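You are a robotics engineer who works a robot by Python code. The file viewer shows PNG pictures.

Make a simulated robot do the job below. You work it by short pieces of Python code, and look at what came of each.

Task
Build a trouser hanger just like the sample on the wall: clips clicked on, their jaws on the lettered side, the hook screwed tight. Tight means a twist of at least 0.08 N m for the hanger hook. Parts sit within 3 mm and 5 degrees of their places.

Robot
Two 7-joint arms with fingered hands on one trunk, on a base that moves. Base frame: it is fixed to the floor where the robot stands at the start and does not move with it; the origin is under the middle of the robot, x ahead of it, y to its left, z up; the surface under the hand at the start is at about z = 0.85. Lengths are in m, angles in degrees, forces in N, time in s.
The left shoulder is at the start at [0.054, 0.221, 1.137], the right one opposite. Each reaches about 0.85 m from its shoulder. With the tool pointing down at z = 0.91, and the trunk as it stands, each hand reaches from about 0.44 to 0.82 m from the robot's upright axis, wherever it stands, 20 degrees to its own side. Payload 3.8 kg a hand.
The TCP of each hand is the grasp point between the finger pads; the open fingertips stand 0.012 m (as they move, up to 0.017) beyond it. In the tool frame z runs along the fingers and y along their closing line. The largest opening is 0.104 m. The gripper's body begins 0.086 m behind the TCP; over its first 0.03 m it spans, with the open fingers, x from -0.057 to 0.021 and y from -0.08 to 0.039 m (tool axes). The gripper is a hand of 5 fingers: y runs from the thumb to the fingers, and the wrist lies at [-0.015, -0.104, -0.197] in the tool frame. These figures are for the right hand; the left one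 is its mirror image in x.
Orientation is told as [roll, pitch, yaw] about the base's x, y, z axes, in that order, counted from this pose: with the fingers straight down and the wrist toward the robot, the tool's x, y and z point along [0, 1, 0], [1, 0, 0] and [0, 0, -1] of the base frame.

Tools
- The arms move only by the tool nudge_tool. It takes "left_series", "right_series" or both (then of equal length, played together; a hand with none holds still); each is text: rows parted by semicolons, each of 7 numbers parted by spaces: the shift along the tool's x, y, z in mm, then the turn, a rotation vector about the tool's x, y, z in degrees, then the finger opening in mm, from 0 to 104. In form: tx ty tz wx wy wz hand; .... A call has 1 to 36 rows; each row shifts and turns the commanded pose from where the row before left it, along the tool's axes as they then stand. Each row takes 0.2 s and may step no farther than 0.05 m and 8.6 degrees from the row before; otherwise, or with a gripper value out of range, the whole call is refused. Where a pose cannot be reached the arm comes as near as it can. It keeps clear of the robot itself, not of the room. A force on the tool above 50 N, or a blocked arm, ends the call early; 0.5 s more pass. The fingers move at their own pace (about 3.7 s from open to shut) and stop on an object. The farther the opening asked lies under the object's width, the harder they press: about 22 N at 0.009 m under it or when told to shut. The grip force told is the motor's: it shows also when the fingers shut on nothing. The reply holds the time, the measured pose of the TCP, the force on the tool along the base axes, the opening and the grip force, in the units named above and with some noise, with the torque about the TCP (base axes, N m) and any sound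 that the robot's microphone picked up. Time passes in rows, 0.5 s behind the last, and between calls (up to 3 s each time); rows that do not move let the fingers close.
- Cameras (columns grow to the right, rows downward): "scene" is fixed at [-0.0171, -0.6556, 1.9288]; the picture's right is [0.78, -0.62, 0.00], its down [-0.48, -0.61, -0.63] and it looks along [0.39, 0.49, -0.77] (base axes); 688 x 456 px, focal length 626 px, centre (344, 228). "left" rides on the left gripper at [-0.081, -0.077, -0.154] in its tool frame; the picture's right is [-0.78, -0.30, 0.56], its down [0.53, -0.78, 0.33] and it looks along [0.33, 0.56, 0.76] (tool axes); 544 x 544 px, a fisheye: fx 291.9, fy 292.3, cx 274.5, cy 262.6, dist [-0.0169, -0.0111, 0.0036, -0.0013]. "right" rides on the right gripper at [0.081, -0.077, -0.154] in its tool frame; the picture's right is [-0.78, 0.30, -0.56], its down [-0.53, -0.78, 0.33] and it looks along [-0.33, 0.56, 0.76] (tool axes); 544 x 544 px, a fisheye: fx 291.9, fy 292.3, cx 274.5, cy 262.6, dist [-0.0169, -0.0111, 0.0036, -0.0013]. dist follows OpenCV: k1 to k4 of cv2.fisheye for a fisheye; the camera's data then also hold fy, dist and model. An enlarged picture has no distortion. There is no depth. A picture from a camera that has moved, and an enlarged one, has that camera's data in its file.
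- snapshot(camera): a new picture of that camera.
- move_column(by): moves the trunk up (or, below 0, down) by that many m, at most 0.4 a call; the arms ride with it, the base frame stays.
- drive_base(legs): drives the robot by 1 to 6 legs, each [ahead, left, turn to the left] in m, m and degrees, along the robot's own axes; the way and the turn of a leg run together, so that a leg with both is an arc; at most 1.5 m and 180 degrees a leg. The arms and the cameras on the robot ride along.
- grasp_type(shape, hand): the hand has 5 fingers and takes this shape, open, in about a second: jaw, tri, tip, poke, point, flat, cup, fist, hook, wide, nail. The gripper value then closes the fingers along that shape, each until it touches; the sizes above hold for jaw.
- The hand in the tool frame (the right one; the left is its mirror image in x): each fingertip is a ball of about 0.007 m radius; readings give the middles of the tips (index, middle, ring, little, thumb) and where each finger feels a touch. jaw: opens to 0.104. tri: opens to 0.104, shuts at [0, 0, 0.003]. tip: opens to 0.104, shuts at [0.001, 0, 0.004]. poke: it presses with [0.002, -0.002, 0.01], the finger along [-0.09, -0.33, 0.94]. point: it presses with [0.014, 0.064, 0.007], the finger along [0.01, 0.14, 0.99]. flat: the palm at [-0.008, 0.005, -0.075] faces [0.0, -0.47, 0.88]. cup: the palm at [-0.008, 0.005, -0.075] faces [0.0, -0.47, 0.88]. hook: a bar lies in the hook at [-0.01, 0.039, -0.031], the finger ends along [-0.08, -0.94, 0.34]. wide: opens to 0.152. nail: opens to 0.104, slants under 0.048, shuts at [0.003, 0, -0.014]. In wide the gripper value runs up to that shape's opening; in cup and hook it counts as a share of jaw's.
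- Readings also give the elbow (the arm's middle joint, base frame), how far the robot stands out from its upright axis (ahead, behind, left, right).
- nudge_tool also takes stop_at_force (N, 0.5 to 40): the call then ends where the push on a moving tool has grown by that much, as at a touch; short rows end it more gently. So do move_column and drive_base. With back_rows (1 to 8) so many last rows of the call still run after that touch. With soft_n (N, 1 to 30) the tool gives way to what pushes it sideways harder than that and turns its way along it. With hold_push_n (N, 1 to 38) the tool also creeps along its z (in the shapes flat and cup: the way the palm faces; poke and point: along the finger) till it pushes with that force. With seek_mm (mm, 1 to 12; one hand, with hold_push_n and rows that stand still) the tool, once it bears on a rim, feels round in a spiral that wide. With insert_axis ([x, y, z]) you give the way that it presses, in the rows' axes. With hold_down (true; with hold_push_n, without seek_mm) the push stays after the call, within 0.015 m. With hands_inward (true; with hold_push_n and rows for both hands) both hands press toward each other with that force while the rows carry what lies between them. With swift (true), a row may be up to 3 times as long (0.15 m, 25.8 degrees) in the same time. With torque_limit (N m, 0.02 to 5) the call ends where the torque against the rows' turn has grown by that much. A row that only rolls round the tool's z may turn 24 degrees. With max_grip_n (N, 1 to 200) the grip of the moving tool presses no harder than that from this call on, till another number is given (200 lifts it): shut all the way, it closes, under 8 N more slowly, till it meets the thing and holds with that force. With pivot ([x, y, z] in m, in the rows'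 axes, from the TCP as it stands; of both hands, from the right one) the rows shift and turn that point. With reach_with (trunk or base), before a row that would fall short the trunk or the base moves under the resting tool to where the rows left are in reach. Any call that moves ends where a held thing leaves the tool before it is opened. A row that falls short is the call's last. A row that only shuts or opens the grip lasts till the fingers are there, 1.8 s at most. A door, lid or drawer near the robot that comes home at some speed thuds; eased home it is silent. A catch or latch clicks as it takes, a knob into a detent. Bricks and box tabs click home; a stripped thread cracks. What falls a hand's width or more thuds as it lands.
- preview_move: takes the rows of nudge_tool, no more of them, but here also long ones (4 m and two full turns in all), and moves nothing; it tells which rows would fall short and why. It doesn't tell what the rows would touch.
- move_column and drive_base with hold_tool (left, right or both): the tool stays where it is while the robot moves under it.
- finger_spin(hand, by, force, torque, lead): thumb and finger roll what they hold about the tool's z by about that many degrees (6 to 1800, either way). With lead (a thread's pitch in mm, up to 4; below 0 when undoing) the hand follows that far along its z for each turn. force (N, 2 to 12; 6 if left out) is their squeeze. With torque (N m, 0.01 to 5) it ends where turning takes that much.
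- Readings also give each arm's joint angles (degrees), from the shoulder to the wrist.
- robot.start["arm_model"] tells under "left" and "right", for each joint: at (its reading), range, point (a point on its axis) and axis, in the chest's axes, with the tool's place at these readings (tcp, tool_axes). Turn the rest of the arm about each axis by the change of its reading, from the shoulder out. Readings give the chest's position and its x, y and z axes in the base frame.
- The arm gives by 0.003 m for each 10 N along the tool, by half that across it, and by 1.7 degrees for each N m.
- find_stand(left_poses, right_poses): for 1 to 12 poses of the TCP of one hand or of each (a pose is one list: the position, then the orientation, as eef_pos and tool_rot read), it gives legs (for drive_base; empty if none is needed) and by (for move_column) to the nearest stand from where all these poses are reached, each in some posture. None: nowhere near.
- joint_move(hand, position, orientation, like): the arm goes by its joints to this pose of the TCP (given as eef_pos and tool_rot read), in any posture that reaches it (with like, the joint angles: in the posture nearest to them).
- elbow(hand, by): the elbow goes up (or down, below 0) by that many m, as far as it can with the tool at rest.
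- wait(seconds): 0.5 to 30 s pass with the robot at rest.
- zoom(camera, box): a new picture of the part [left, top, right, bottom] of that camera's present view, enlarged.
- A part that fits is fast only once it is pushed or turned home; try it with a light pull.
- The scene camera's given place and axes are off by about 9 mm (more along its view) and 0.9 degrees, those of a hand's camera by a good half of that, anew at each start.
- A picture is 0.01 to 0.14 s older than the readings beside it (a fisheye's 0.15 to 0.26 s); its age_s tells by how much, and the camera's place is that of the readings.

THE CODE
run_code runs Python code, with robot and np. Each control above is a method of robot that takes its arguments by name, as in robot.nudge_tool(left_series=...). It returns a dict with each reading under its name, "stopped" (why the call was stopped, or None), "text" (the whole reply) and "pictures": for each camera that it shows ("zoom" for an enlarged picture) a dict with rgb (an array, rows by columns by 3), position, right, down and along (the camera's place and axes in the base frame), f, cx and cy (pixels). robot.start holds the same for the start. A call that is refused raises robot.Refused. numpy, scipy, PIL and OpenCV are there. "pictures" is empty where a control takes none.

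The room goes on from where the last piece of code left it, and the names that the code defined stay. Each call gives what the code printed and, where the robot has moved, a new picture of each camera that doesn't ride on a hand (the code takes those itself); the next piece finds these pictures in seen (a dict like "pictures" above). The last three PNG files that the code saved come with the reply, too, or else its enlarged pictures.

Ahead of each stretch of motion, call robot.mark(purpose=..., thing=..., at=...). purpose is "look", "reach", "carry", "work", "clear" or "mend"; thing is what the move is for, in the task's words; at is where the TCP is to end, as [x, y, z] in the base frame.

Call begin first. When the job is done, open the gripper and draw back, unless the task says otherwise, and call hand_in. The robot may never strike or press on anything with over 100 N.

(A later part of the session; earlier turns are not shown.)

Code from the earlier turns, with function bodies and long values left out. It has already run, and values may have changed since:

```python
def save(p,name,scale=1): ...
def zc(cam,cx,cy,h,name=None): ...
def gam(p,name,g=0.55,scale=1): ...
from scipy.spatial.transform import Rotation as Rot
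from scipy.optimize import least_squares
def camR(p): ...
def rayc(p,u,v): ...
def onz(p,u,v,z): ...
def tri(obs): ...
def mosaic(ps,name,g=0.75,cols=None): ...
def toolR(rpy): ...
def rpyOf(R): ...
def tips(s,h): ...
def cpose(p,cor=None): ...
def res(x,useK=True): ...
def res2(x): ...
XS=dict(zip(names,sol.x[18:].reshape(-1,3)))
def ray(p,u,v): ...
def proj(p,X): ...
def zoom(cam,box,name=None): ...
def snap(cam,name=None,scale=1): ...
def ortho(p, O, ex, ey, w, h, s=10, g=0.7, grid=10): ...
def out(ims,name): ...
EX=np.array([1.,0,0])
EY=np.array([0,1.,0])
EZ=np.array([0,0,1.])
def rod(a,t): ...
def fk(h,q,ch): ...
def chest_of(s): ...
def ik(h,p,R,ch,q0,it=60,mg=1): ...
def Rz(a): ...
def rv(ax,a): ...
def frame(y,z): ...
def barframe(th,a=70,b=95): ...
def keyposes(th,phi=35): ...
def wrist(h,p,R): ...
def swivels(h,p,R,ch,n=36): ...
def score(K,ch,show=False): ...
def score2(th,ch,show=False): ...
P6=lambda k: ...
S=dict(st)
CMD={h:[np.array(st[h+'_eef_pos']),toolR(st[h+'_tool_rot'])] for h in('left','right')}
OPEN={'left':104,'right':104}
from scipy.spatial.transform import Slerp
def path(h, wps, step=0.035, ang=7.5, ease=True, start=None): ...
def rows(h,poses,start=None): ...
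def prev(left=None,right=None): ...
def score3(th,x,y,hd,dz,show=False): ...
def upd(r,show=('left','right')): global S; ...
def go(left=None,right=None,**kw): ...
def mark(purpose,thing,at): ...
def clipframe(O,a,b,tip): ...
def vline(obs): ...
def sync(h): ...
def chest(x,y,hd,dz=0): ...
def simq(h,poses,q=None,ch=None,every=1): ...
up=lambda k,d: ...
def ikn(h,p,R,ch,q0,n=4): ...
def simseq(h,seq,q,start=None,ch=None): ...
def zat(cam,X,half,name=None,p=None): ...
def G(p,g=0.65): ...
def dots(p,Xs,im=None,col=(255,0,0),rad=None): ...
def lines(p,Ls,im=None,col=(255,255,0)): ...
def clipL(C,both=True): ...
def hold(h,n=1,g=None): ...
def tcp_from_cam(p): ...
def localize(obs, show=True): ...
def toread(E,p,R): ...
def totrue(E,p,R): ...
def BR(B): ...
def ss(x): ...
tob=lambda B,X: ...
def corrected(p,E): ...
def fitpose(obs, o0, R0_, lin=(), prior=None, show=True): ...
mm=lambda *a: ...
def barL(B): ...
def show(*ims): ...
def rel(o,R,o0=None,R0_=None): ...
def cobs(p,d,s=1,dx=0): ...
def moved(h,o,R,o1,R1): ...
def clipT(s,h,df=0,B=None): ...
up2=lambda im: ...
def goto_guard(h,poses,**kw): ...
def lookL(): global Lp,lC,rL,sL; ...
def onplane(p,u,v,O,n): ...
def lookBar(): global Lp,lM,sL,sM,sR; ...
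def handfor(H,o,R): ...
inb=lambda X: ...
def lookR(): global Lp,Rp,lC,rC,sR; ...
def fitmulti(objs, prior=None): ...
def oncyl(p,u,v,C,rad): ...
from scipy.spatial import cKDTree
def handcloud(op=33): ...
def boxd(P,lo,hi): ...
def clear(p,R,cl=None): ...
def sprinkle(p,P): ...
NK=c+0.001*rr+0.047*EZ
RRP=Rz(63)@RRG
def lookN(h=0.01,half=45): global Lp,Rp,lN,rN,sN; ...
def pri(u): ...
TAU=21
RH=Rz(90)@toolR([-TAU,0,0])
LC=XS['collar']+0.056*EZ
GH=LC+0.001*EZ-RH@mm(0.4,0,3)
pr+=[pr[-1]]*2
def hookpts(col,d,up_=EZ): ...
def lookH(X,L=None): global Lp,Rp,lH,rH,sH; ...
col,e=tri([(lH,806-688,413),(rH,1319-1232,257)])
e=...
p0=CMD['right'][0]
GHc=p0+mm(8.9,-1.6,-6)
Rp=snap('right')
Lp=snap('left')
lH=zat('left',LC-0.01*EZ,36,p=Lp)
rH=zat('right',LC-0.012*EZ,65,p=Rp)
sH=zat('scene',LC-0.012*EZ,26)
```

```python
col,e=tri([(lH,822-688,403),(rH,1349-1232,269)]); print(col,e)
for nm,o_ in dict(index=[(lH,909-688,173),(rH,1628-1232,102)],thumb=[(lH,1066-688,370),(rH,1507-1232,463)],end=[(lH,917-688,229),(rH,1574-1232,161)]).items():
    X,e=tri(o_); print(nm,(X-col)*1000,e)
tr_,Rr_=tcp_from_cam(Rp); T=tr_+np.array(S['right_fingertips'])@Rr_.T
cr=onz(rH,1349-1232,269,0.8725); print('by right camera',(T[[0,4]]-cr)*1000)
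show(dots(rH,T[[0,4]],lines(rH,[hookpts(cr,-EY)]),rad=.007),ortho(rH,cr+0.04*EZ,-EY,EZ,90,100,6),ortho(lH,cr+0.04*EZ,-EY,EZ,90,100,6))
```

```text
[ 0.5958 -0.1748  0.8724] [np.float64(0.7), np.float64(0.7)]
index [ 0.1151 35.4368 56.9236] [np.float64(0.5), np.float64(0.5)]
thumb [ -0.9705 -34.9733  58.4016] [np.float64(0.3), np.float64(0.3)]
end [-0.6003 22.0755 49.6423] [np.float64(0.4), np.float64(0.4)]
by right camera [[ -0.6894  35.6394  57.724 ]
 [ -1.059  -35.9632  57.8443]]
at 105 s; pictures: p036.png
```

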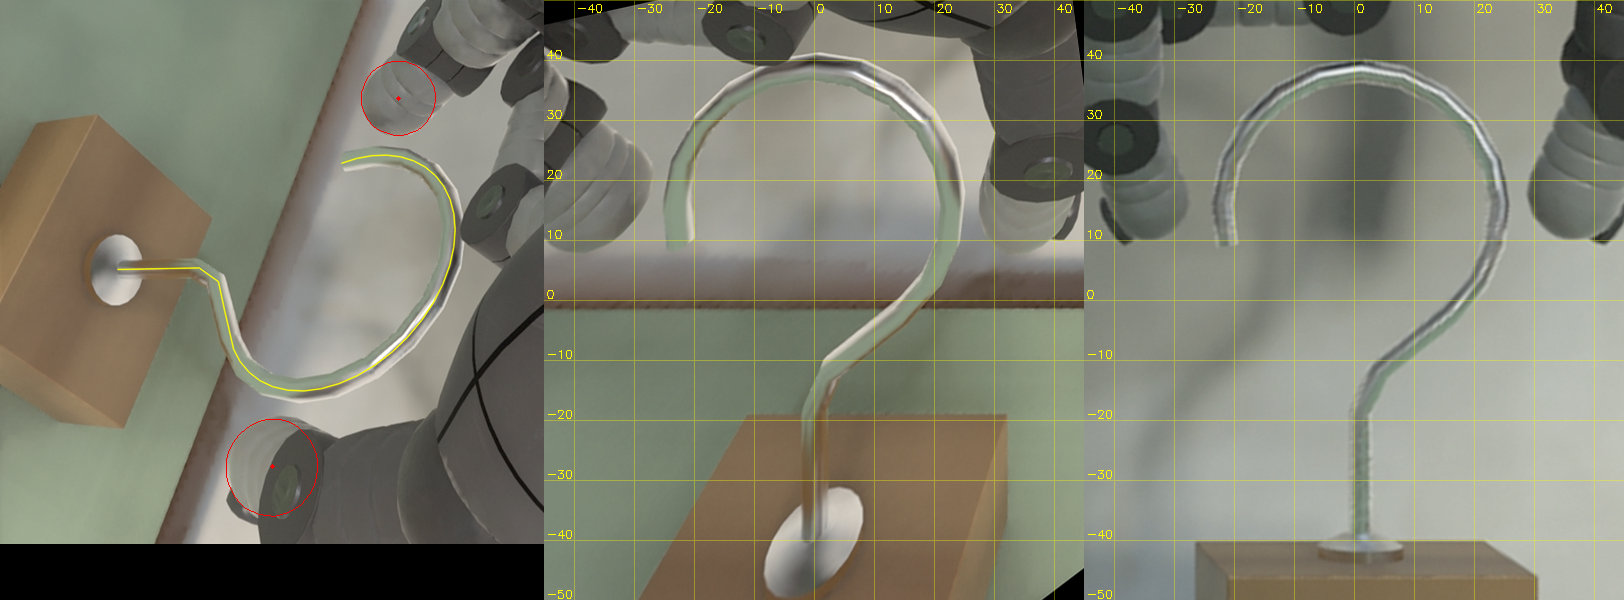

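```python
p0=CMD['right'][0]+mm(0.5,0,-0.5)
r=go(right=[(p0,RH,40)]*5,max_grip_n=10); print(S['right_fingertips'])
tc=r.get('right_touch') or [None]*5
if tc[0] and tc[4] and S['right_finger_gap']>0.043:
    mark('carry','hanger hook',NK+0.07*EZ)
    r=goto_guard('right',[(p0+d/1000*EZ,RH,40) for d in (1.5,4,7,10,13,16,19,19,19)],stop_at_force=3); print(S['right_fingertips'])
Rp=snap('right'); Lp=snap('left'); lH=zat('left',LC-0.003*EZ,38,p=Lp); rH=zat('right',LC,65,p=Rp); sH=zat('scene',LC-0.02*EZ,26)
show(G(sH),G(lH),G(rH))
```

```text
t 106.3 stopped: stopped in row 3 (right hand): the held thing left the tool; the commanded pose is now the measured one {'left_mean force': [-0.12, 0.19, 0.97], 'left_touch': [[-0.0067, 0.0155, 0.0043], [0.0115, 0.0148, 0.0041], None, None, [-0.0015, -0.0146, 0.0027]], 'right_mean force': [0.25, -0.07, -0.06], "right joints allow a turn about the tool's z of": [170.0, -40.0], 'stops so far': 3, 'stopped in row 3 (right hand)': 'the held thing left the tool; the commanded pose is now the measured one'}
  right [ 0.5936 -0.1758  0.9326] [-21.0, 0.0, 90.2] off cmd mm [-0.2 -1.  -0.2] deg [-0.  -0.   0.2]
    F [-0.5, 0.1, 0.2] M [0.0, -0.03, 0.02] gap 0.0373 grip 0.0 q [84.3, 37.7, -78.3, 64.2, 94.0, -50.0, -54.3]
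[[0.0, 0.0272, 0.004], [-0.0083, -0.0047, -0.0479], [-0.0251, -0.007, -0.057], [-0.0361, -0.0082, -0.0635], [0.0001, -0.027, 0.0031]]
at 106 s; pictures: scene, p037.png
```

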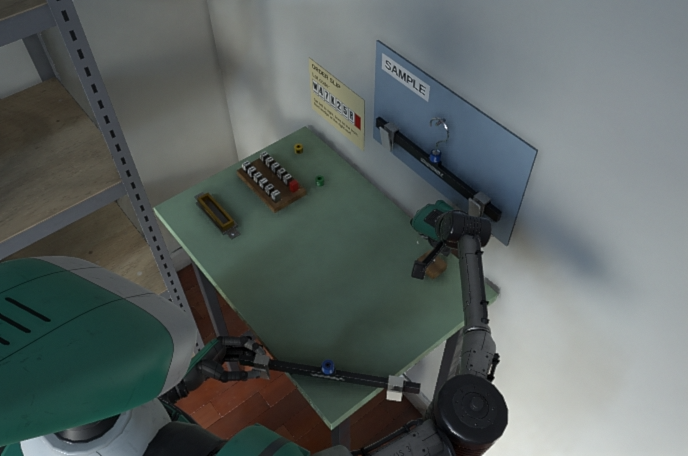

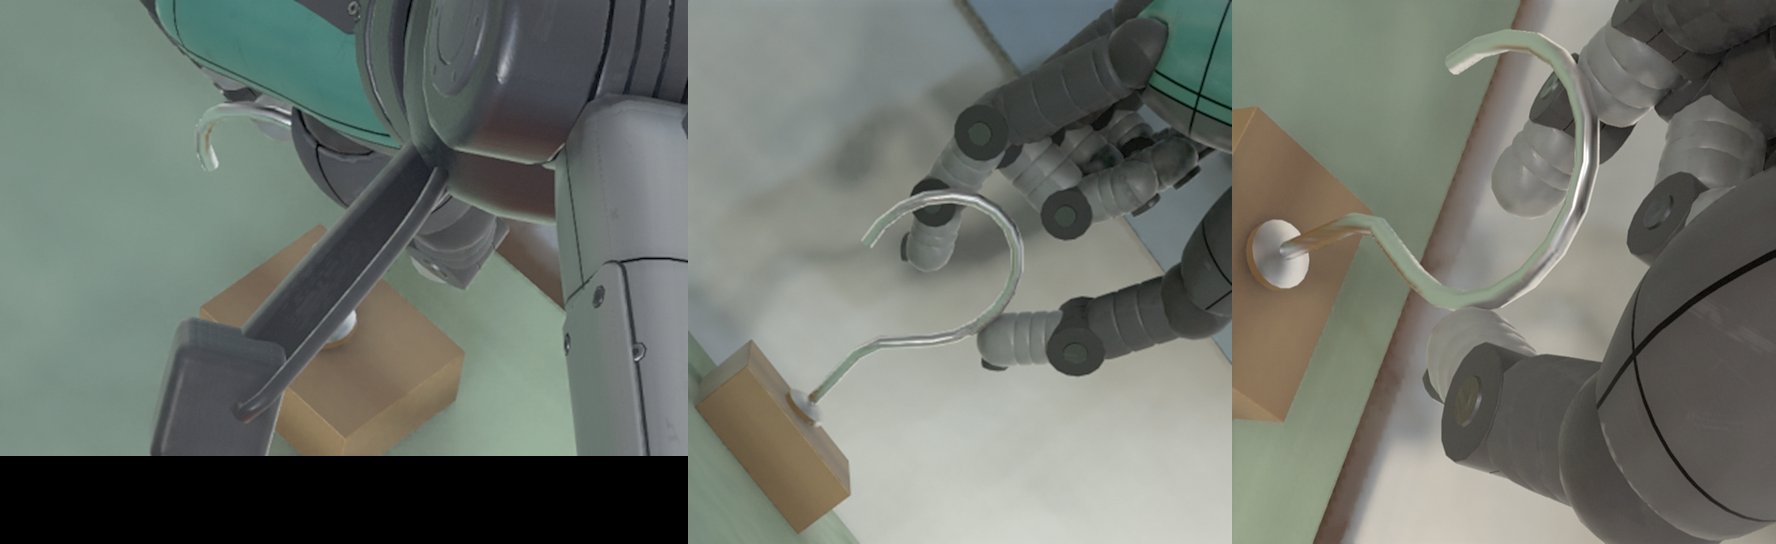

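```python
HM=hookpts(np.zeros(3),EX,EY)   # hook frame: x to the closed side, y up the stem
def densify(P,n=6): return np.vstack([a+(b-a)*np.linspace(0,1,n,endpoint=False)[:,None] for a,b in zip(P[:-1],P[1:])]+[P[-1:]])
HMD=densify(HM,40)
def fithook(pts,curve,o0,R0_):
    rs=[(ray(p,u,v),X,p['cam']) for p,u,v,X in pts]; cs=[(ray(p,u,v),p['cam']) for p,u,v in curve]
    def f(x):
        R=Rot.from_rotvec(x[3:6]).as_matrix()@R0_; o=o0+x[:3]; sh={'scene':np.zeros(3),'left':x[6:9],'right':x[9:]}; e=[]; W=o+HMD@R.T
        for (c_,d),X,cm in rs: e+=list(np.cross(d,o+R@X-c_-sh[cm]))
        for (c_,d),cm in cs:
            D=np.cross(d,W-c_-sh[cm]); k=min(np.linalg.norm(D,axis=1).argmin(),len(W)-2); n=np.cross(d,W[k+1]-W[k]); e.append(n@(W[k]-c_-sh[cm])/np.linalg.norm(n))
        return np.r_[e,0.2*x[6:]]*1000
    s=least_squares(f,np.zeros(12),x_scale=0.003); n=3*len(rs)
    print('res',np.linalg.norm(s.fun[:n].reshape(-1,3),axis=1).round(1),s.fun[n:-6].round(1),'shift',(s.x[6:]*1000).round(1))
    return o0+s.x[:3],Rot.from_rotvec(s.x[3:6]).as_matrix()@R0_,s.x[6:]
RHK0=np.array([-EY,EZ,-EX]).T
cv_=lambda p,L,dx=0:[(p,u-dx,v) for u,v in L]
oh,Rh,shf=fithook([(lH,808-688,406,np.zeros(3)),(rH,1281-1232,253,np.zeros(3)),(lH,866-688,244,HM[0]),(rH,1450-1232,66,HM[0]),(sH,211,167,HM[0])],
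  cv_(lH,[(835,371),(915,340),(1016,258),(945,195),(900,206),(995,311)],688)+cv_(rH,[(1320,233),(1405,262),(1520,282),(1587,150),(1520,40)],1232)+cv_(sH,[(250,108),(206,130)]),XS['collar'],rv(EY,-15)@RHK0)
print(oh-XS['collar'],Rh,np.degrees(np.arccos(Rh[2,1])))
tr_,Rr_=tcp_from_cam(Rp); T=tr_+shf[3:]+np.array(S['right_fingertips'])@Rr_.T; W=oh+HMD@Rh.T
print('tips in hook frame',(T-oh)@Rh*1000,[np.linalg.norm(W-t,axis=1).min() for t in T])
l2=zat('left',oh,10); r2=zat('right',oh,16); s2=zat('scene',oh,10)
show(*[lines(p,[oh+HM@Rh.T]) for p in(sH,lH,rH)]); show(G(l2),G(r2),G(s2))
```

```text
res [0.7 0.4 0.6 0.4 0.5] [-0.7  0.  -0.5 -0.4  0.2  0.2 -0.2  0.   0.1 -0.2 -0.1  0.1 -0.5] shift [-0.6  1.1  0.3  1.7 -0.3  0.8]
[-0.0012  0.001   0.0014] [[ 0.2986 -0.1667 -0.9397]
 [-0.9298  0.1713 -0.3258]
 [ 0.2153  0.971  -0.1038]] 13.827146423053941
tips in hook frame [[-10.756   57.0037 -15.4606]
 [ 26.9193 103.2043  -0.4214]
 [ 35.8474 114.8157 -12.9036]
 [ 41.4611 122.9946 -21.045 ]
 [ 39.7688  48.4618   2.2238]] [np.float64(0.01972223280374781), np.float64(0.031302519929414074), np.float64(0.047609968868663526), np.float64(0.05956423211863321), np.float64(0.0175232124319587)]
at 106 s; pictures: p038.png, p039.png
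```

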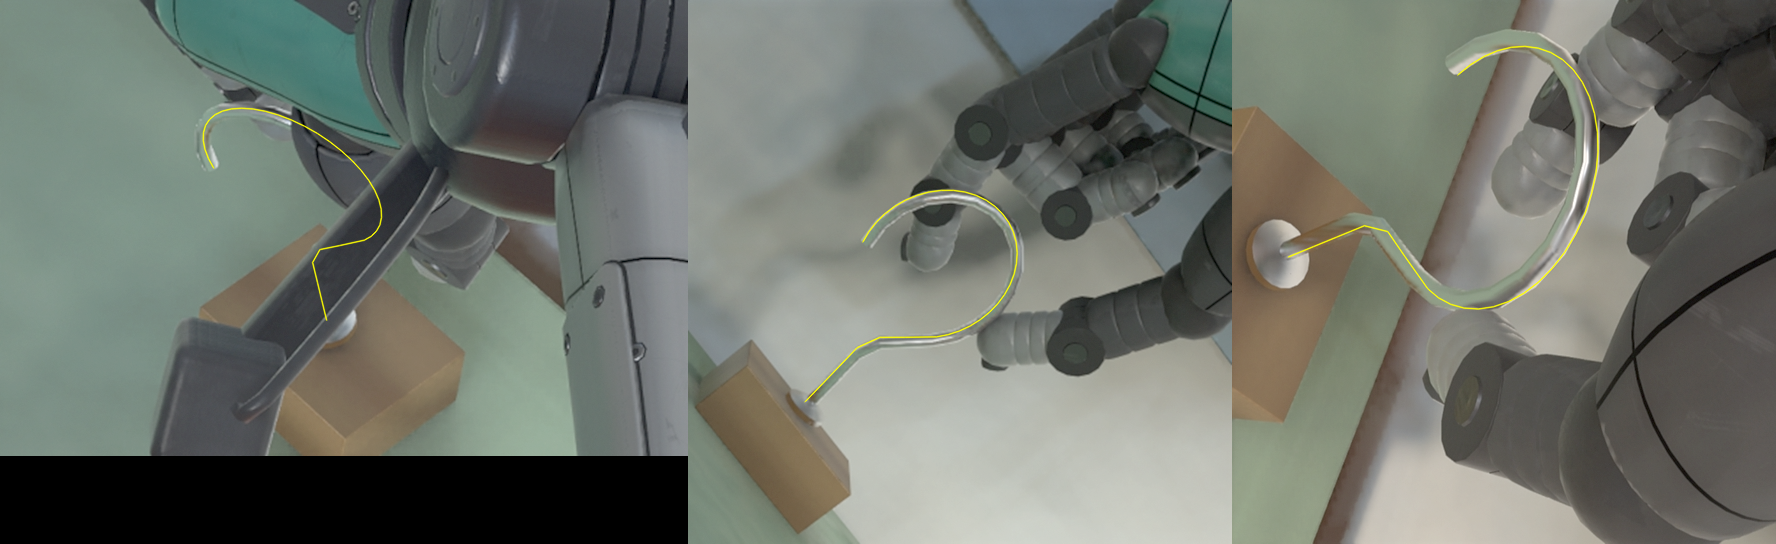

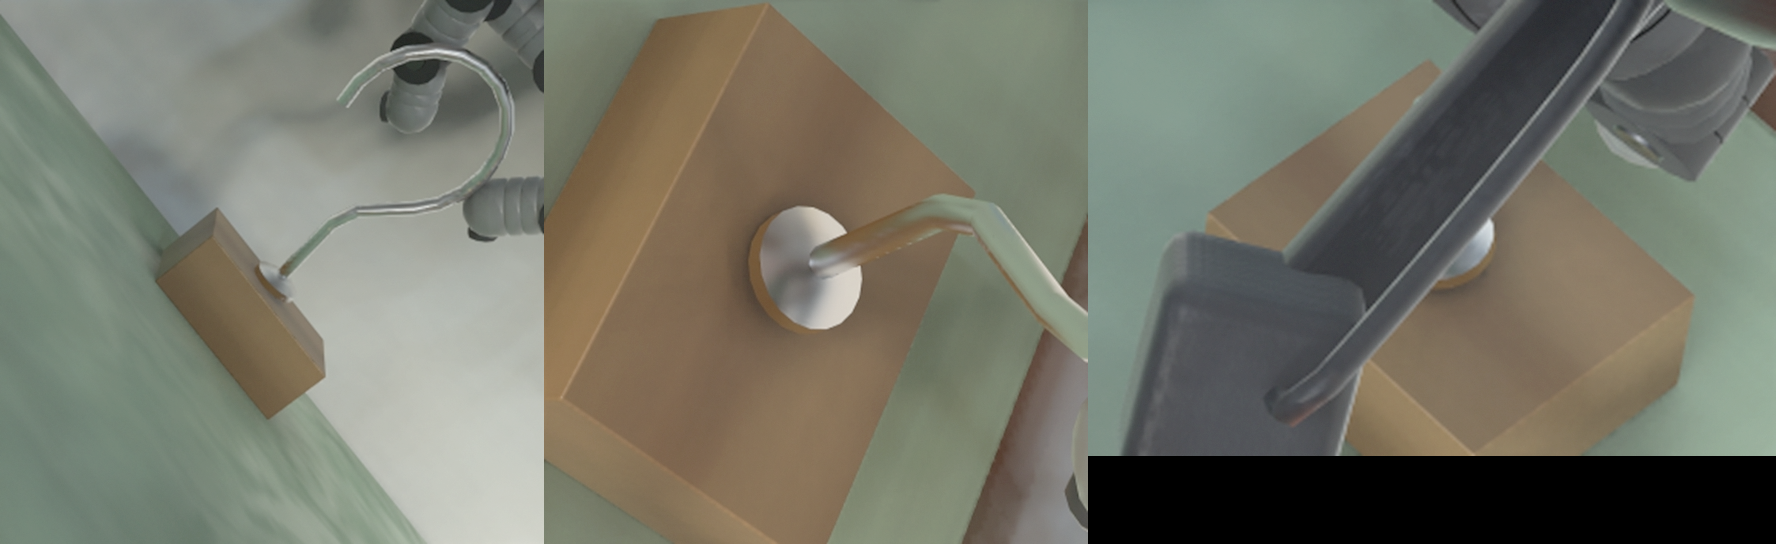

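```python
lH2=zat('left',LC-0.003*EZ,38); rH2=zat('right',LC,65); print(np.abs(lH2['rgb'].astype(float)-lH['rgb']).mean(),np.abs(rH2['rgb'].astype(float)-rH['rgb']).mean())
HK=cKDTree(oh+HMD@Rh.T)
RH2=frame(-Rh[:,2],-Rh[:,1]); TOP=oh+0.079*Rh[:,1]; GH2=TOP-RH2@mm(0.3,0,2.8); print(GH2,rpyOf(RH2))
sync('right'); CMD['right']=[np.array([0.5936,-0.1752,0.9327]),Rz(0.2)@RH]; OPEN['right']=38
p0,R0_=CMD['right']; ax=Rh[:,1]; mid=Slerp([0,1],Rot.from_matrix([R0_,RH2]))
pr=path('right',[(p0+0.036*ax,R0_,38),(GH2+0.022*ax+mm(-3,0,0),mid(0.5).as_matrix(),16),(GH2+0.016*ax,RH2,16),(GH2+0.004*ax,RH2,16)],step=0.008,ang=8); pr+=[pr[-1]]*2
HCL=handcloud(30)
for p,R,g in pr:
    tp=p+np.array([mm(0,g/2+7,4),mm(0,-g/2-8,3),mm(0,27,4),mm(0,-27,3)])@R.T
    print({k:round(v*1000) for k,v in clear(p,R).items() if k in('hook','wall','sample')},((HK.query(tp)[0]-0.009)*1000).round())
prev(right=pr)
```

```text
0.8306334252450981 11.406189176038062
[ 0.5804 -0.1584  0.9532] [-12.4993  -5.9602  19.1236]
{'hook': 0, 'wall': 29, 'sample': 9} [10.  9. 10.  9.]
{'hook': 5, 'wall': 30, 'sample': 9} [7. 9. 7. 9.]
{'hook': 12, 'wall': 31, 'sample': 11} [ 5. 11.  6. 11.]
{'hook': 20, 'wall': 32, 'sample': 11} [ 7. 14.  8. 14.]
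{'hook': 28, 'wall': 34, 'sample': 11} [12. 18. 12. 18.]
{'hook': 30, 'wall': 33, 'sample': 16} [ 9. 11. 16. 17.]
{'hook': 33, 'wall': 32, 'sample': 18} [11. 11. 19. 17.]
{'hook': 36, 'wall': 33, 'sample': 18} [14. 13. 21. 19.]
{'hook': 39, 'wall': 35, 'sample': 18} [16. 16. 23. 22.]
{'hook': 39, 'wall': 36, 'sample': 19} [16. 17. 24. 24.]
{'hook': 38, 'wall': 37, 'sample': 18} [15. 16. 23. 24.]
{'hook': 37, 'wall': 38, 'sample': 19} [14. 15. 23. 23.]
{'hook': 35, 'wall': 41, 'sample': 20} [13. 14. 22. 23.]
{'hook': 34, 'wall': 43, 'sample': 17} [12. 13. 22. 22.]
{'hook': 27, 'wall': 42, 'sample': 16} [ 7.  9. 19. 19.]
{'hook': 23, 'wall': 41, 'sample': 16} [ 6.  7. 18. 18.]
{'hook': 23, 'wall': 41, 'sample': 16} [ 6.  7. 18. 18.]
{'hook': 23, 'wall': 41, 'sample': 16} [ 6.  7. 18. 18.]
every row is in reach
right fingertips at the last pose, as now bent (base frame): [[0.607, -0.149, 0.956], [0.571, -0.157, 1.005], [0.572, -0.173, 1.017], [0.573, -0.182, 1.025], [0.556, -0.166, 0.951]]
at 106 s; pictures: scene, 354_zoom.png, 356_zoom.png
```

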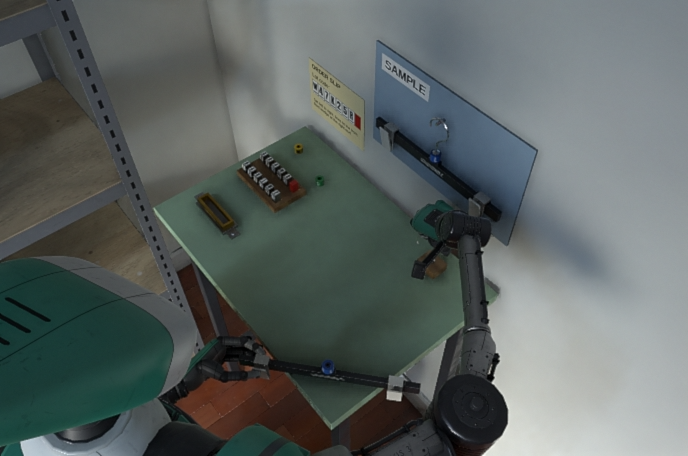

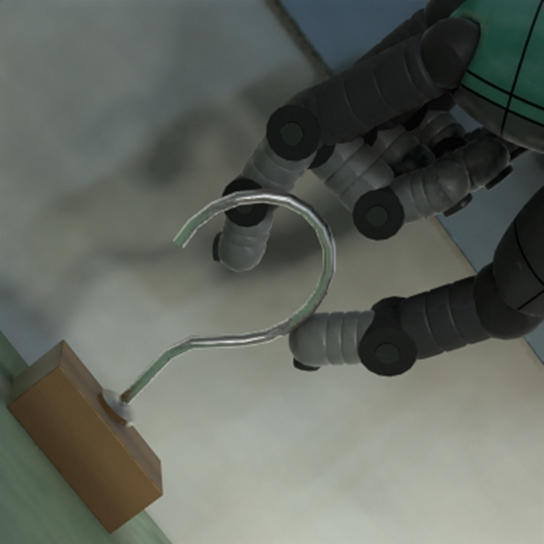

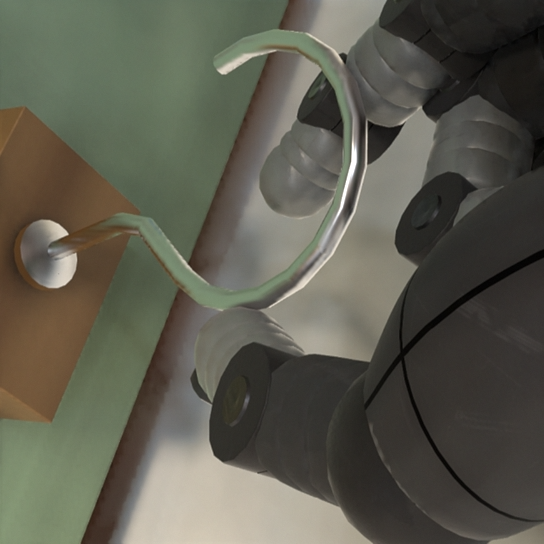

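```python
mark('mend','hanger hook',GH2)
r=go(right=pr); print(S['right_fingertips'])
def lookT(X,half=(20,20,32)):
    global Rp,Lp,sH,lH,rH,T
    Rp=snap('right'); Lp=snap('left'); sH=zat('scene',X,half[0]); lH=zat('left',X,half[1],p=Lp); rH=zat('right',X,half[2],p=Rp)
    tr_,Rr_=tcp_from_cam(Rp); T=tr_+np.array(S['right_fingertips'])@Rr_.T; print('cam tcp - cmd',(tr_-CMD['right'][0])*1000)
lookT(oh+0.05*ax,(26,30,50))
show(*[dots(p,T[[0,4]],lines(p,[oh+HM@Rh.T]),rad=.007) for p in(sH,lH,rH)]); show(G(sH),G(lH),G(rH))
```

```text
t 110.1 stopped: None {'left_mean force': [-0.31, 0.16, 0.64], 'left_touch': [[-0.0068, 0.0155, 0.0042], [0.0115, 0.015, 0.003], None, None, [-0.001, -0.0147, 0.0028]], 'right_mean force': [-0.05, 0.15, 0.29], "right joints allow a turn about the tool's z of": [70.0, -80.0], 'stops so far': 3}
  right [ 0.5801 -0.1573  0.9548] [-12.5, -5.9, 19.1] off cmd mm [ 0.4  0.4 -2.3] deg [-0.   0.1 -0. ]
    F [0.3, 0.1, 1.3] M [0.0, 0.01, -0.01] gap 0.0146 grip 0.1 q [90.6, 30.3, -87.1, 75.9, 43.6, -70.8, 53.4]
[[0.0002, 0.0137, 0.0036], [-0.0088, -0.0039, -0.0468], [-0.0251, -0.0062, -0.0552], [-0.0361, -0.0081, -0.0615], [0.0003, -0.0161, 0.0031]]
cam tcp - cmd [-0.6308  0.3273 -0.3083]
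at 110 s; pictures: scene, p040.png, p041.png
```

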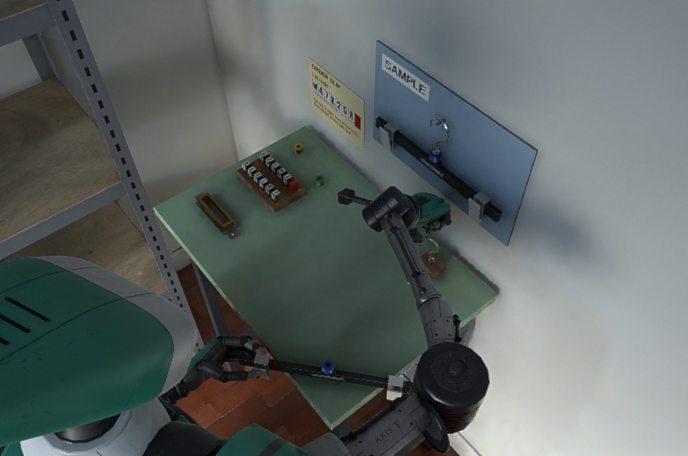

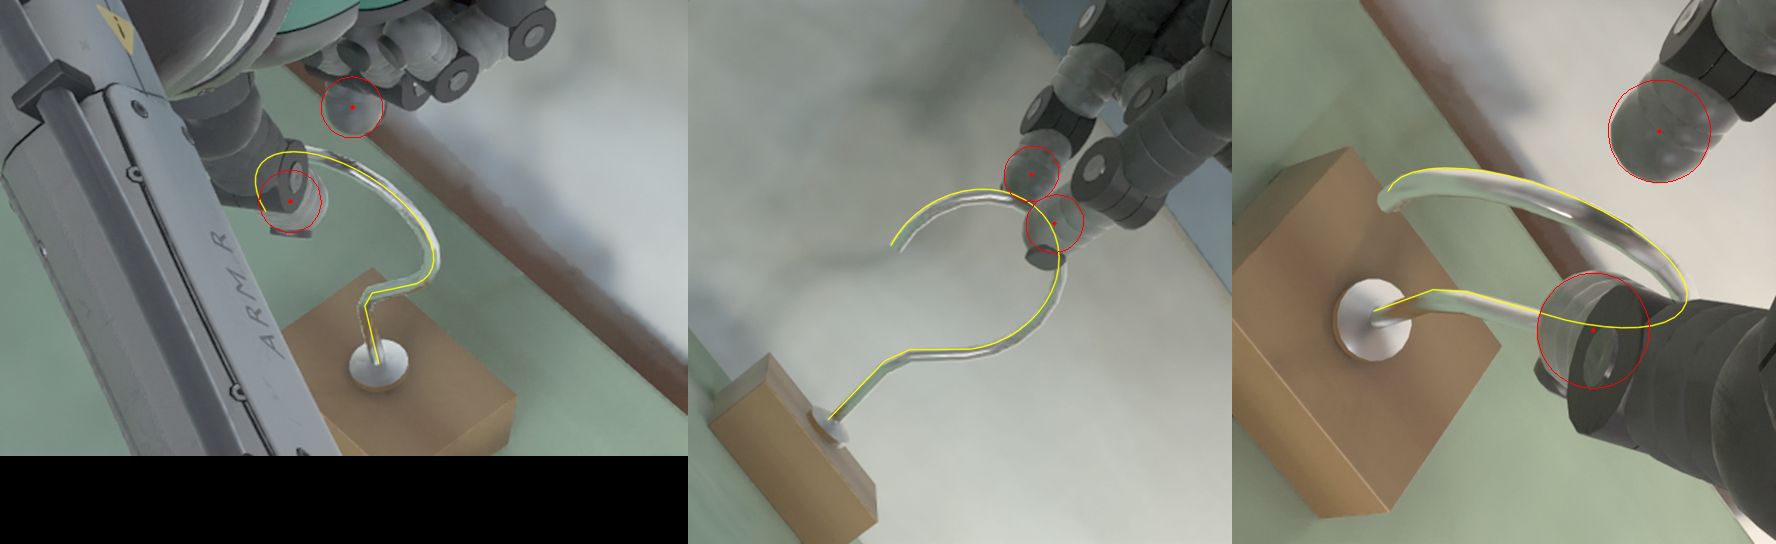

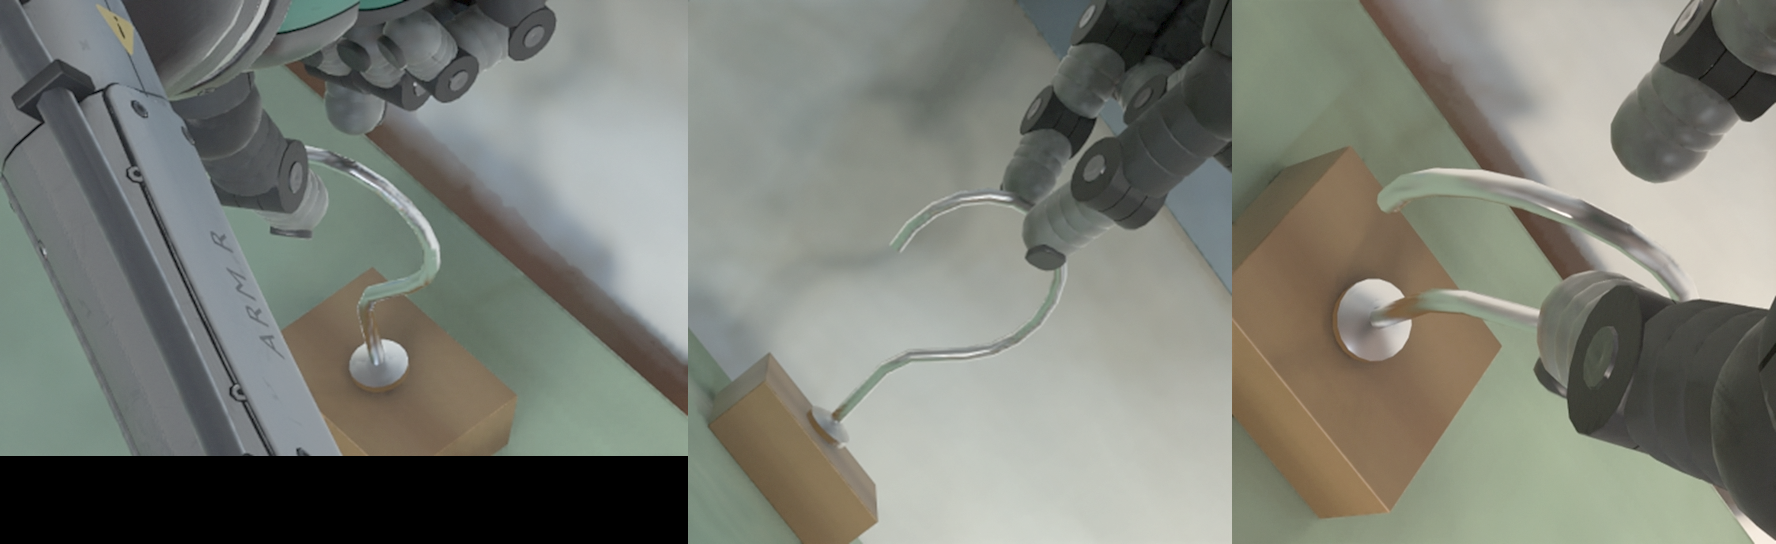

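```python
oh,Rh,shf=fithook([(lH,832-688,423,np.zeros(3)),(rH,1375-1232,318,np.zeros(3)),(sH,379,363,np.zeros(3)),(lH,895-688,247,HM[0])],
  cv_(lH,[(865,387),(950,355),(1035,321),(1059,275),(985,196),(940,205),(1015,202)],688)+cv_(rH,[(1410,309),(1500,310),(1450,181),(1530,195),(1600,223),(1660,262)],1232)+cv_(sH,[(320,157),(360,173),(400,201),(431,250),(390,292),(370,330)]),oh,Rh)
def shifted(p,s):
    q=dict(p); q['position']=p['position']+{'scene':0,'left':s[:3],'right':s[3:]}[p['cam']]; return q
l_,r_=shifted(lH,shf),shifted(rH,shf)
for o_ in ([(l_,1031-688,175),(sH,354,106),(r_,1660-1232,131)],[(l_,1052-688,228),(sH,296,203),(r_,1594-1232,329)]):
    X,e=tri(o_); print((X-oh)@Rh*1000,e)
print((T[[0,4]]+shf[3:]-oh)@Rh*1000); print(np.degrees(Rot.from_matrix(RH2.T@frame(-Rh[:,2],-Rh[:,1])).as_rotvec()))
```

```text
res [0.5 0.2 0.2 0.9] [-0.   0.3 -0.4 -0.4 -0.3  0.  -0.5  0.3 -0.2 -0.  -0.  -0.   0.   0.   0.1  0.2 -0.3  0.4 -0.1] shift [-1.7  1.3  0.4  0.6  1.1  0.2]
[ -1.2224  81.7184 -14.8612] [np.float64(0.4), np.float64(0.6), np.float64(0.3)]
[-0.5847 81.1768 14.4936] [np.float64(0.5), np.float64(0.7), np.float64(0.3)]
[[ -1.8607  82.1859 -14.6889]
 [ -1.799   82.901   15.1068]]
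[-0.3269  0.2133  0.272 ]
at 110 s; pictures: none, as the robot has not moved
```

```python
ax=Rh[:,1]; p0=CMD['right'][0]-0.0037*ax+0.0016*Rh[:,0]
r=go(right=[((p0+CMD['right'][0])/2,RH2,13),(p0,RH2,13),(p0,RH2,13)]+[(p0,RH2,0)]*5,max_grip_n=4); print(S['right_fingertips'])
lookT(oh+0.05*ax,(26,30,50)); show(G(sH),G(lH),G(rH))
```

```text
t 112.5 stopped: None {'left_mean force': [0.05, 0.02, 0.59], 'left_touch': [[-0.0073, 0.0148, 0.0043], [0.0114, 0.0148, 0.0037], None, None, [-0.0002, -0.0146, 0.0031]], 'right_mean force': [0.04, -0.1, 0.26], 'right_touch': [[0.0007, 0.0025, 0.0034], None, None, None, [-0.0006, -0.0009, 0.0028]], "right joints allow a turn about the tool's z of": [70.0, -80.0], 'stops so far': 3}
  right [ 0.5815 -0.159   0.9527] [-12.5, -5.9, 19.2] off cmd mm [ 0.7  0.8 -1.2] deg [-0.   0.1  0.1]
    F [0.1, 1.1, -0.3] M [-0.02, -0.03, 0.02] gap 0.0 grip 4.4 q [90.3, 30.5, -87.2, 75.9, 43.4, -70.4, 53.3]
[[0.0009, 0.007, 0.0037], [-0.01, -0.0035, -0.0553], [-0.0247, -0.0055, -0.0617], [-0.0363, -0.0063, -0.0682], [-0.0002, -0.0074, 0.0024]]
cam tcp - cmd [ 2.7195  0.809  -0.4369]
at 113 s; pictures: scene, p042.png
```

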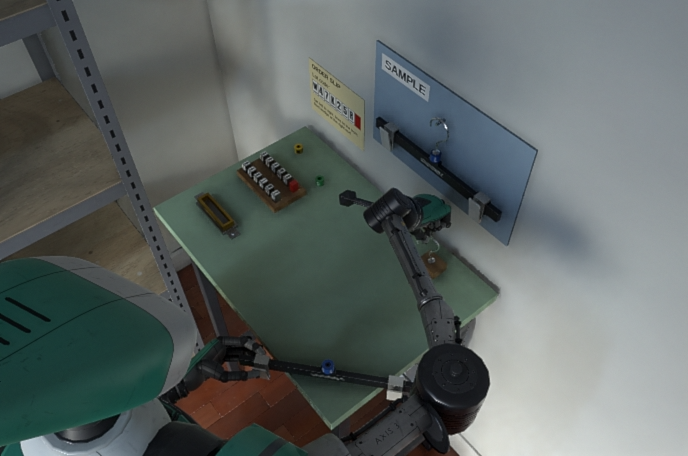

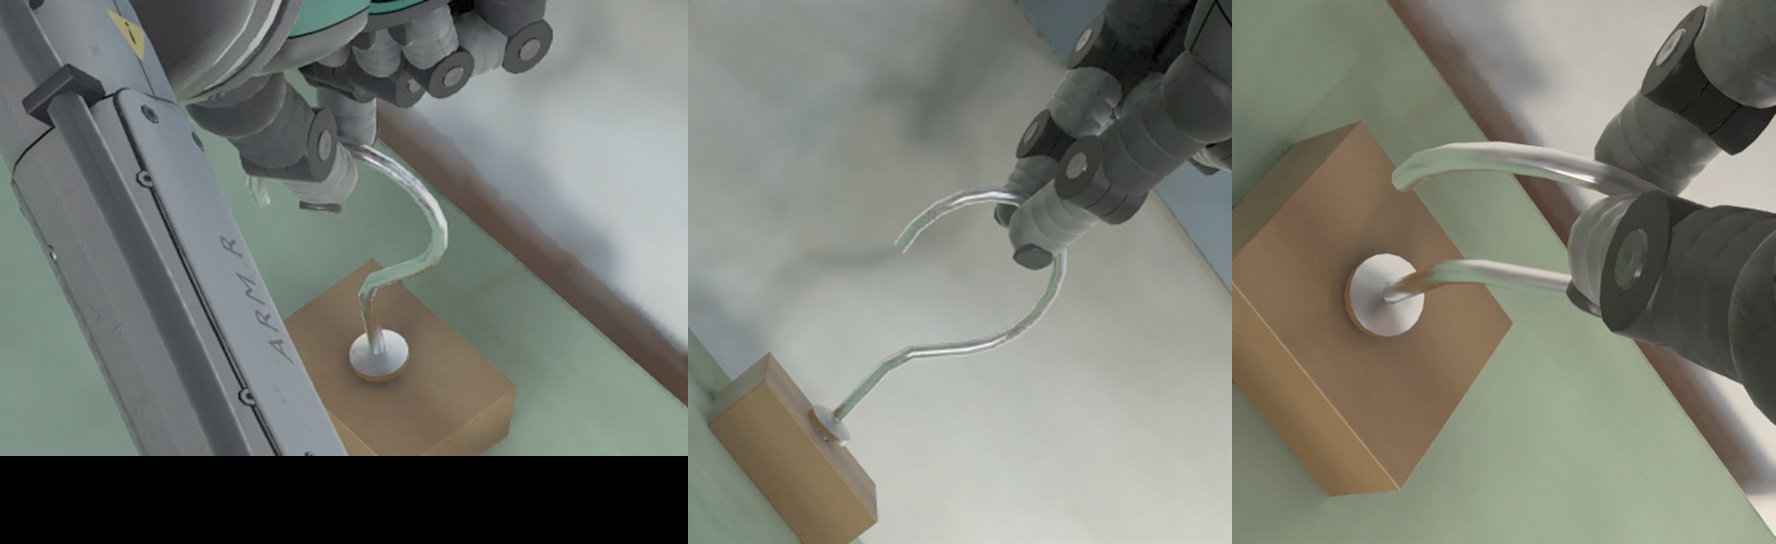

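```python
mark('carry','hanger hook',NK+0.095*EZ)
p0=CMD['right'][0]; RV=toolR([0,0,20]); mid=Slerp([0,1],Rot.from_matrix([RH2,RV])); L=p0-oh
pr=[]
for k,t in enumerate([.06,.16,.3,.45,.6,.75,.88,1,1,1]):
    R=mid(t).as_matrix(); pr.append((oh+t*mm(1.2,-1,21)+R@RH2.T@L,R,0))
HCL=handcloud(5); print([round(1000*clear(p,R)['sample']) for p,R,g in pr],[round(1000*clear(p,R)['wall']) for p,R,g in pr])
RV=Slerp([0,1],Rot.from_matrix([RH2,toolR([0,0,10])]))(0.3).as_matrix(); mid=Slerp([0,1],Rot.from_matrix([RH2,RV]))
pr=[]
for k,t in enumerate([.06,.16,.3,.45,.6,.75,.88,1,1,1]):
    R=mid(t).as_matrix(); pr.append((oh+t*mm(-1.2,1.2,21)+R@RH2.T@L,R,0))
cl=[round(1000*clear(p,R)['sample']) for p,R,g in pr]; print(cl)
if min(cl)>=4:
    r=goto_guard('right',pr,stop_at_force=3); print(S['right_fingertips'])
    lookT(oh+0.055*ax,(28,32,52)); show(G(sH),G(lH),G(rH))
```

```text
[12, 8, 4, 0, 0, 0, 0, 0, 0, 0] [39, 36, 32, 28, 24, 20, 16, 13, 13, 13]
[13, 12, 11, 9, 8, 7, 6, 5, 5, 5]
t 114.9 stopped: None {'left_mean force': [0.16, -0.03, 0.43], 'left_touch': [[-0.0069, 0.0151, 0.0042], [0.0116, 0.0152, 0.0037], None, None, [-0.001, -0.0149, 0.003]], 'right_mean force': [0.35, 0.0, 0.22], 'right_touch': [[0.0012, 0.003, 0.0028], None, None, None, [0.0003, -0.0007, 0.0031]], "right joints allow a turn about the tool's z of": [70.0, -80.0], 'stops so far': 3}
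  right [ 0.5858 -0.1612  0.9731] [-8.5, -4.2, 16.4] off cmd mm [ 2.   1.4 -2.9] deg [0.1 0.2 0.2]
    F [0.5, -0.5, -0.6] M [-0.05, 0.02, 0.02] gap 0.0 grip 3.7 q [91.3, 30.8, -84.1, 74.1, 47.4, -71.8, 52.3]
[[0.0009, 0.007, 0.0037], [-0.01, -0.0035, -0.0553], [-0.0247, -0.0055, -0.0617], [-0.0363, -0.0063, -0.0682], [-0.0002, -0.0074, 0.0024]]
cam tcp - cmd [ 2.2084  1.3197 -1.9225]
at 115 s; pictures: scene, p043.png
```

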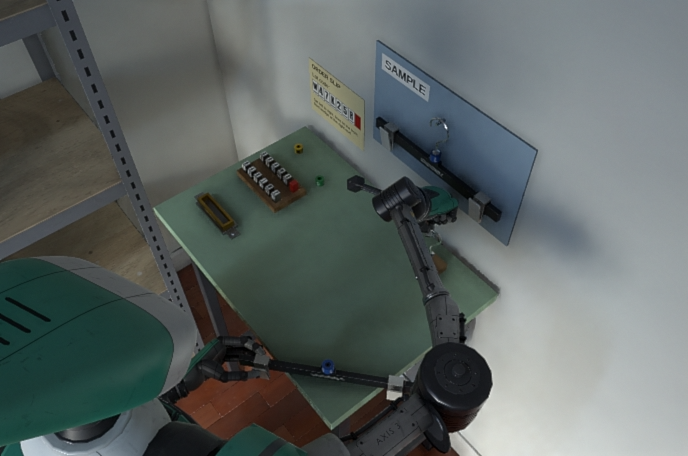

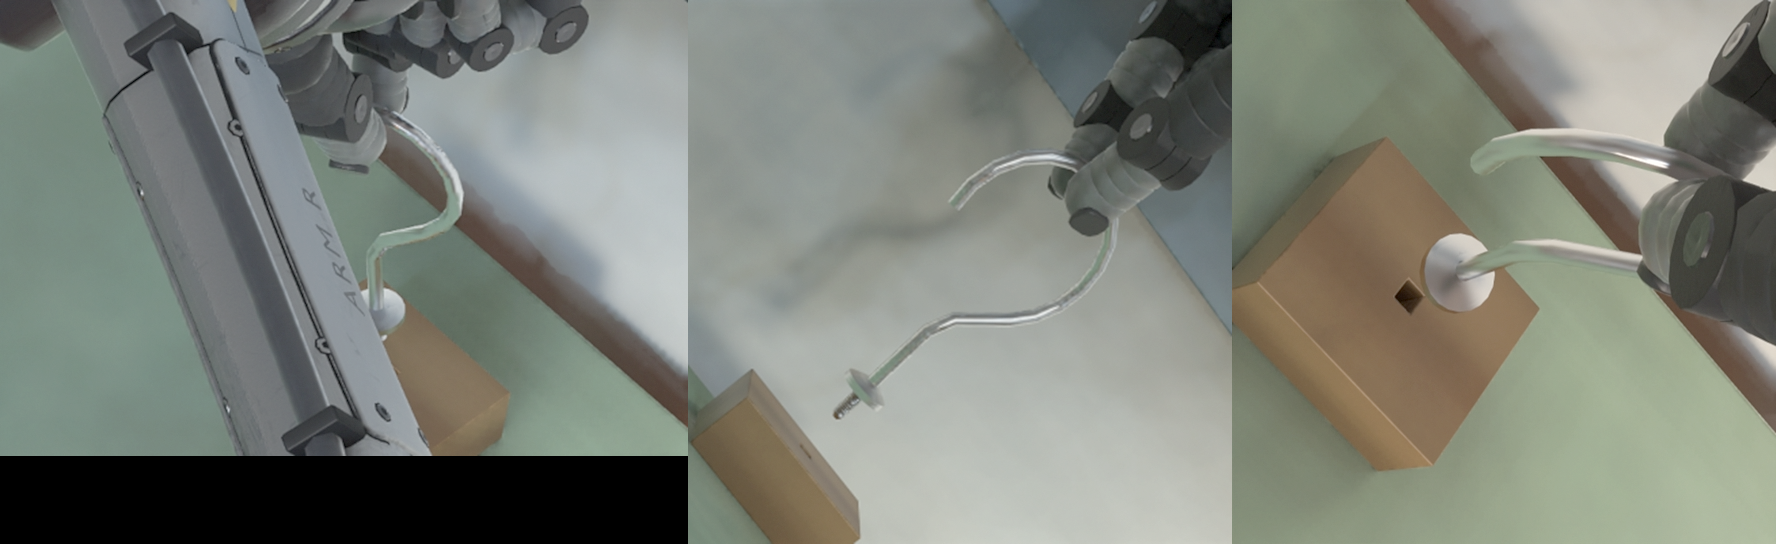

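```python
oh,Rh,shf=fithook([(lH,868-688,388,np.zeros(3)),(rH,1459-1232,271,np.zeros(3)),(lH,953-688,206,HM[0])],
  cv_(lH,[(905,353),(1000,319),(1080,287),(1107,245),(1040,158),(995,166),(1065,161)],688)+cv_(rH,[(1500,258),(1600,257),(1550,140),(1620,148),(1690,166)],1232)+cv_(sH,[(400,120),(435,157),(454,200),(415,234),(376,280)]),oh+0.02*EZ,Rh)
tr_,Rr_=tcp_from_cam(Rp); HH=(Rr_.T@(oh-tr_-shf[3:]),Rr_.T@Rh); print(HH, 'top in tool',(HH[0]+HH[1]@mm(0,79,0))*1000)
l2=zat('left',oh,20); show(ortho(shifted(l2,shf),oh,Rh[:,0],Rh[:,1],30,30,20,grid=5),G(l2))
print(l2['f'],lH['f'])
ZH=NK[2]+0.002+0.079+0.003
for dz in (0.035,0.12,0.18):
    print('dz',dz); ch=chest(-0.11,-0.269,22.7,dz)
    q=np.array(S['right_joint angles']); q=ikn('right',np.array([.5,-.17,1.0]),toolR([0,0,20]),ch,q,10)[0]
    simseq('right',[(np.array([NK[0],NK[1],ZH+0.008]),toolR([0,0,y]),0) for y in (90,150,100,50,10,-30)],q,start=(np.array([.5,-.17,1.0]),toolR([0,0,20])),ch=ch)
    print(ikn('left',CMD['left'][0],CMD['left'][1],ch,S['left_joint angles'],1)[:2])
```

```text
res [0.2 0.2 1.1] [ 0.1 -0.  -0.4 -0.2 -0.7  0.3 -0.6  0.2 -0.1 -0.1 -0.2  0.2  0.7 -0.7 -0.2  0.2  0.3] shift [-1.2  2.   0.5 -0.4  0.3 -0.3]
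(array([ 0.0021, -0.0015,  0.08  ]), array([[-0.9941, -0.0187, -0.1065],
       [ 0.106 ,  0.0264, -0.994 ],
       [ 0.0214, -0.9995, -0.0243]])) top in tool [0.6267 0.5856 0.9917]
2029.4 2029.4
dz 0.035
0 [ 74.  70. -64. 133.  92. -62.  -7.] maxerr 0.2 elbow [ 0.225 -0.657  1.139] wrist [ 0.289 -0.338  1.187]
1 [ 77.  52. -66. 110. 117. -90. -69.] maxerr 0.2 elbow [ 0.274 -0.58   1.119] wrist [ 0.372 -0.272  1.187]
2 [ 72.  68. -62. 130.  99. -65. -20.] maxerr 0.0 elbow [ 0.231 -0.649  1.131] wrist [ 0.307 -0.333  1.187]
3 [ 60.  62. -49. 143.  60. -81.  45.] maxerr 6.3 elbow [ 0.234 -0.634  1.096] wrist [ 0.227 -0.318  1.189]
4 [  69.   47.  -62.  143.   45. -113.   89.] maxerr 11.2 elbow [ 0.273 -0.56   1.085] wrist [ 0.177 -0.262  1.188]
5 [ 117.   34. -105.  132.   80. -107.  145.] maxerr 1.0 elbow [ 0.292 -0.494  1.258] wrist [ 0.177 -0.194  1.187]
(array([-37.5593,  10.7208, -14.1681, 124.3   , 118.1917, -20.8469, -33.7701]), np.float64(0.00013746374036034318))
dz 0.12
0 [ 58.  66. -69. 125.  82. -54. -13.] maxerr 0.0 elbow [ 0.201 -0.655  1.193] wrist [ 0.289 -0.338  1.187]
1 [ 64.  48. -69. 101. 109. -86. -78.] maxerr 0.2 elbow [ 0.243 -0.575  1.173] wrist [ 0.372 -0.272  1.187]
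2 [ 55.  63. -64. 121.  90. -59. -28.] maxerr 0.0 elbow [ 0.204 -0.646  1.182] wrist [ 0.307 -0.333  1.187]
3 [ 49.  63. -63. 137.  44. -67.  45.] maxerr 0.0 elbow [ 0.195 -0.651  1.168] wrist [ 0.219 -0.323  1.187]
4 [ 57.  50. -74. 136.  30. -99.  89.] maxerr 0.1 elbow [ 0.229 -0.589  1.152] wrist [ 0.174 -0.266  1.187]
5 [  88.   35. -102.  124.   58. -110.  141.] maxerr 0.1 elbow [ 0.276 -0.502  1.246] wrist [ 0.176 -0.194  1.187]
(array([-32.751 ,   1.515 ,  -9.4247, 102.0781, 123.2476, -32.9852, -43.9099]), np.float64(3.6205203835377154e-06))
dz 0.18
0 [ 52.  63. -72. 120.  77. -48. -16.] maxerr 0.1 elbow [ 0.195 -0.65   1.233] wrist [ 0.289 -0.338  1.187]
1 [ 57.  45. -70.  96. 104. -83. -83.] maxerr 0.2 elbow [ 0.233 -0.57   1.208] wrist [ 0.372 -0.272  1.187]
2 [ 46.  60. -64. 116.  84. -54. -32.] maxerr 0.0 elbow [ 0.194 -0.641  1.215] wrist [ 0.307 -0.333  1.187]
3 [ 36.  60. -60. 131.  35. -63.  42.] maxerr 0.0 elbow [ 0.175 -0.649  1.193] wrist [ 0.219 -0.323  1.187]
4 [ 36.  46. -64. 131.  15. -95.  81.] maxerr 0.2 elbow [ 0.184 -0.593  1.149] wrist [ 0.174 -0.266  1.187]
5 [  70.   35.  -95.  119.   42. -112.  136.] maxerr 0.2 elbow [ 0.258 -0.51   1.233] wrist [ 0.176 -0.194  1.187]
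(array([-27.1869,  -3.0658,  -5.3857,  85.9652, 126.654 , -41.8002, -52.5273]), np.float64(0.00010605944632916438))
at 115 s; pictures: p044.png
```

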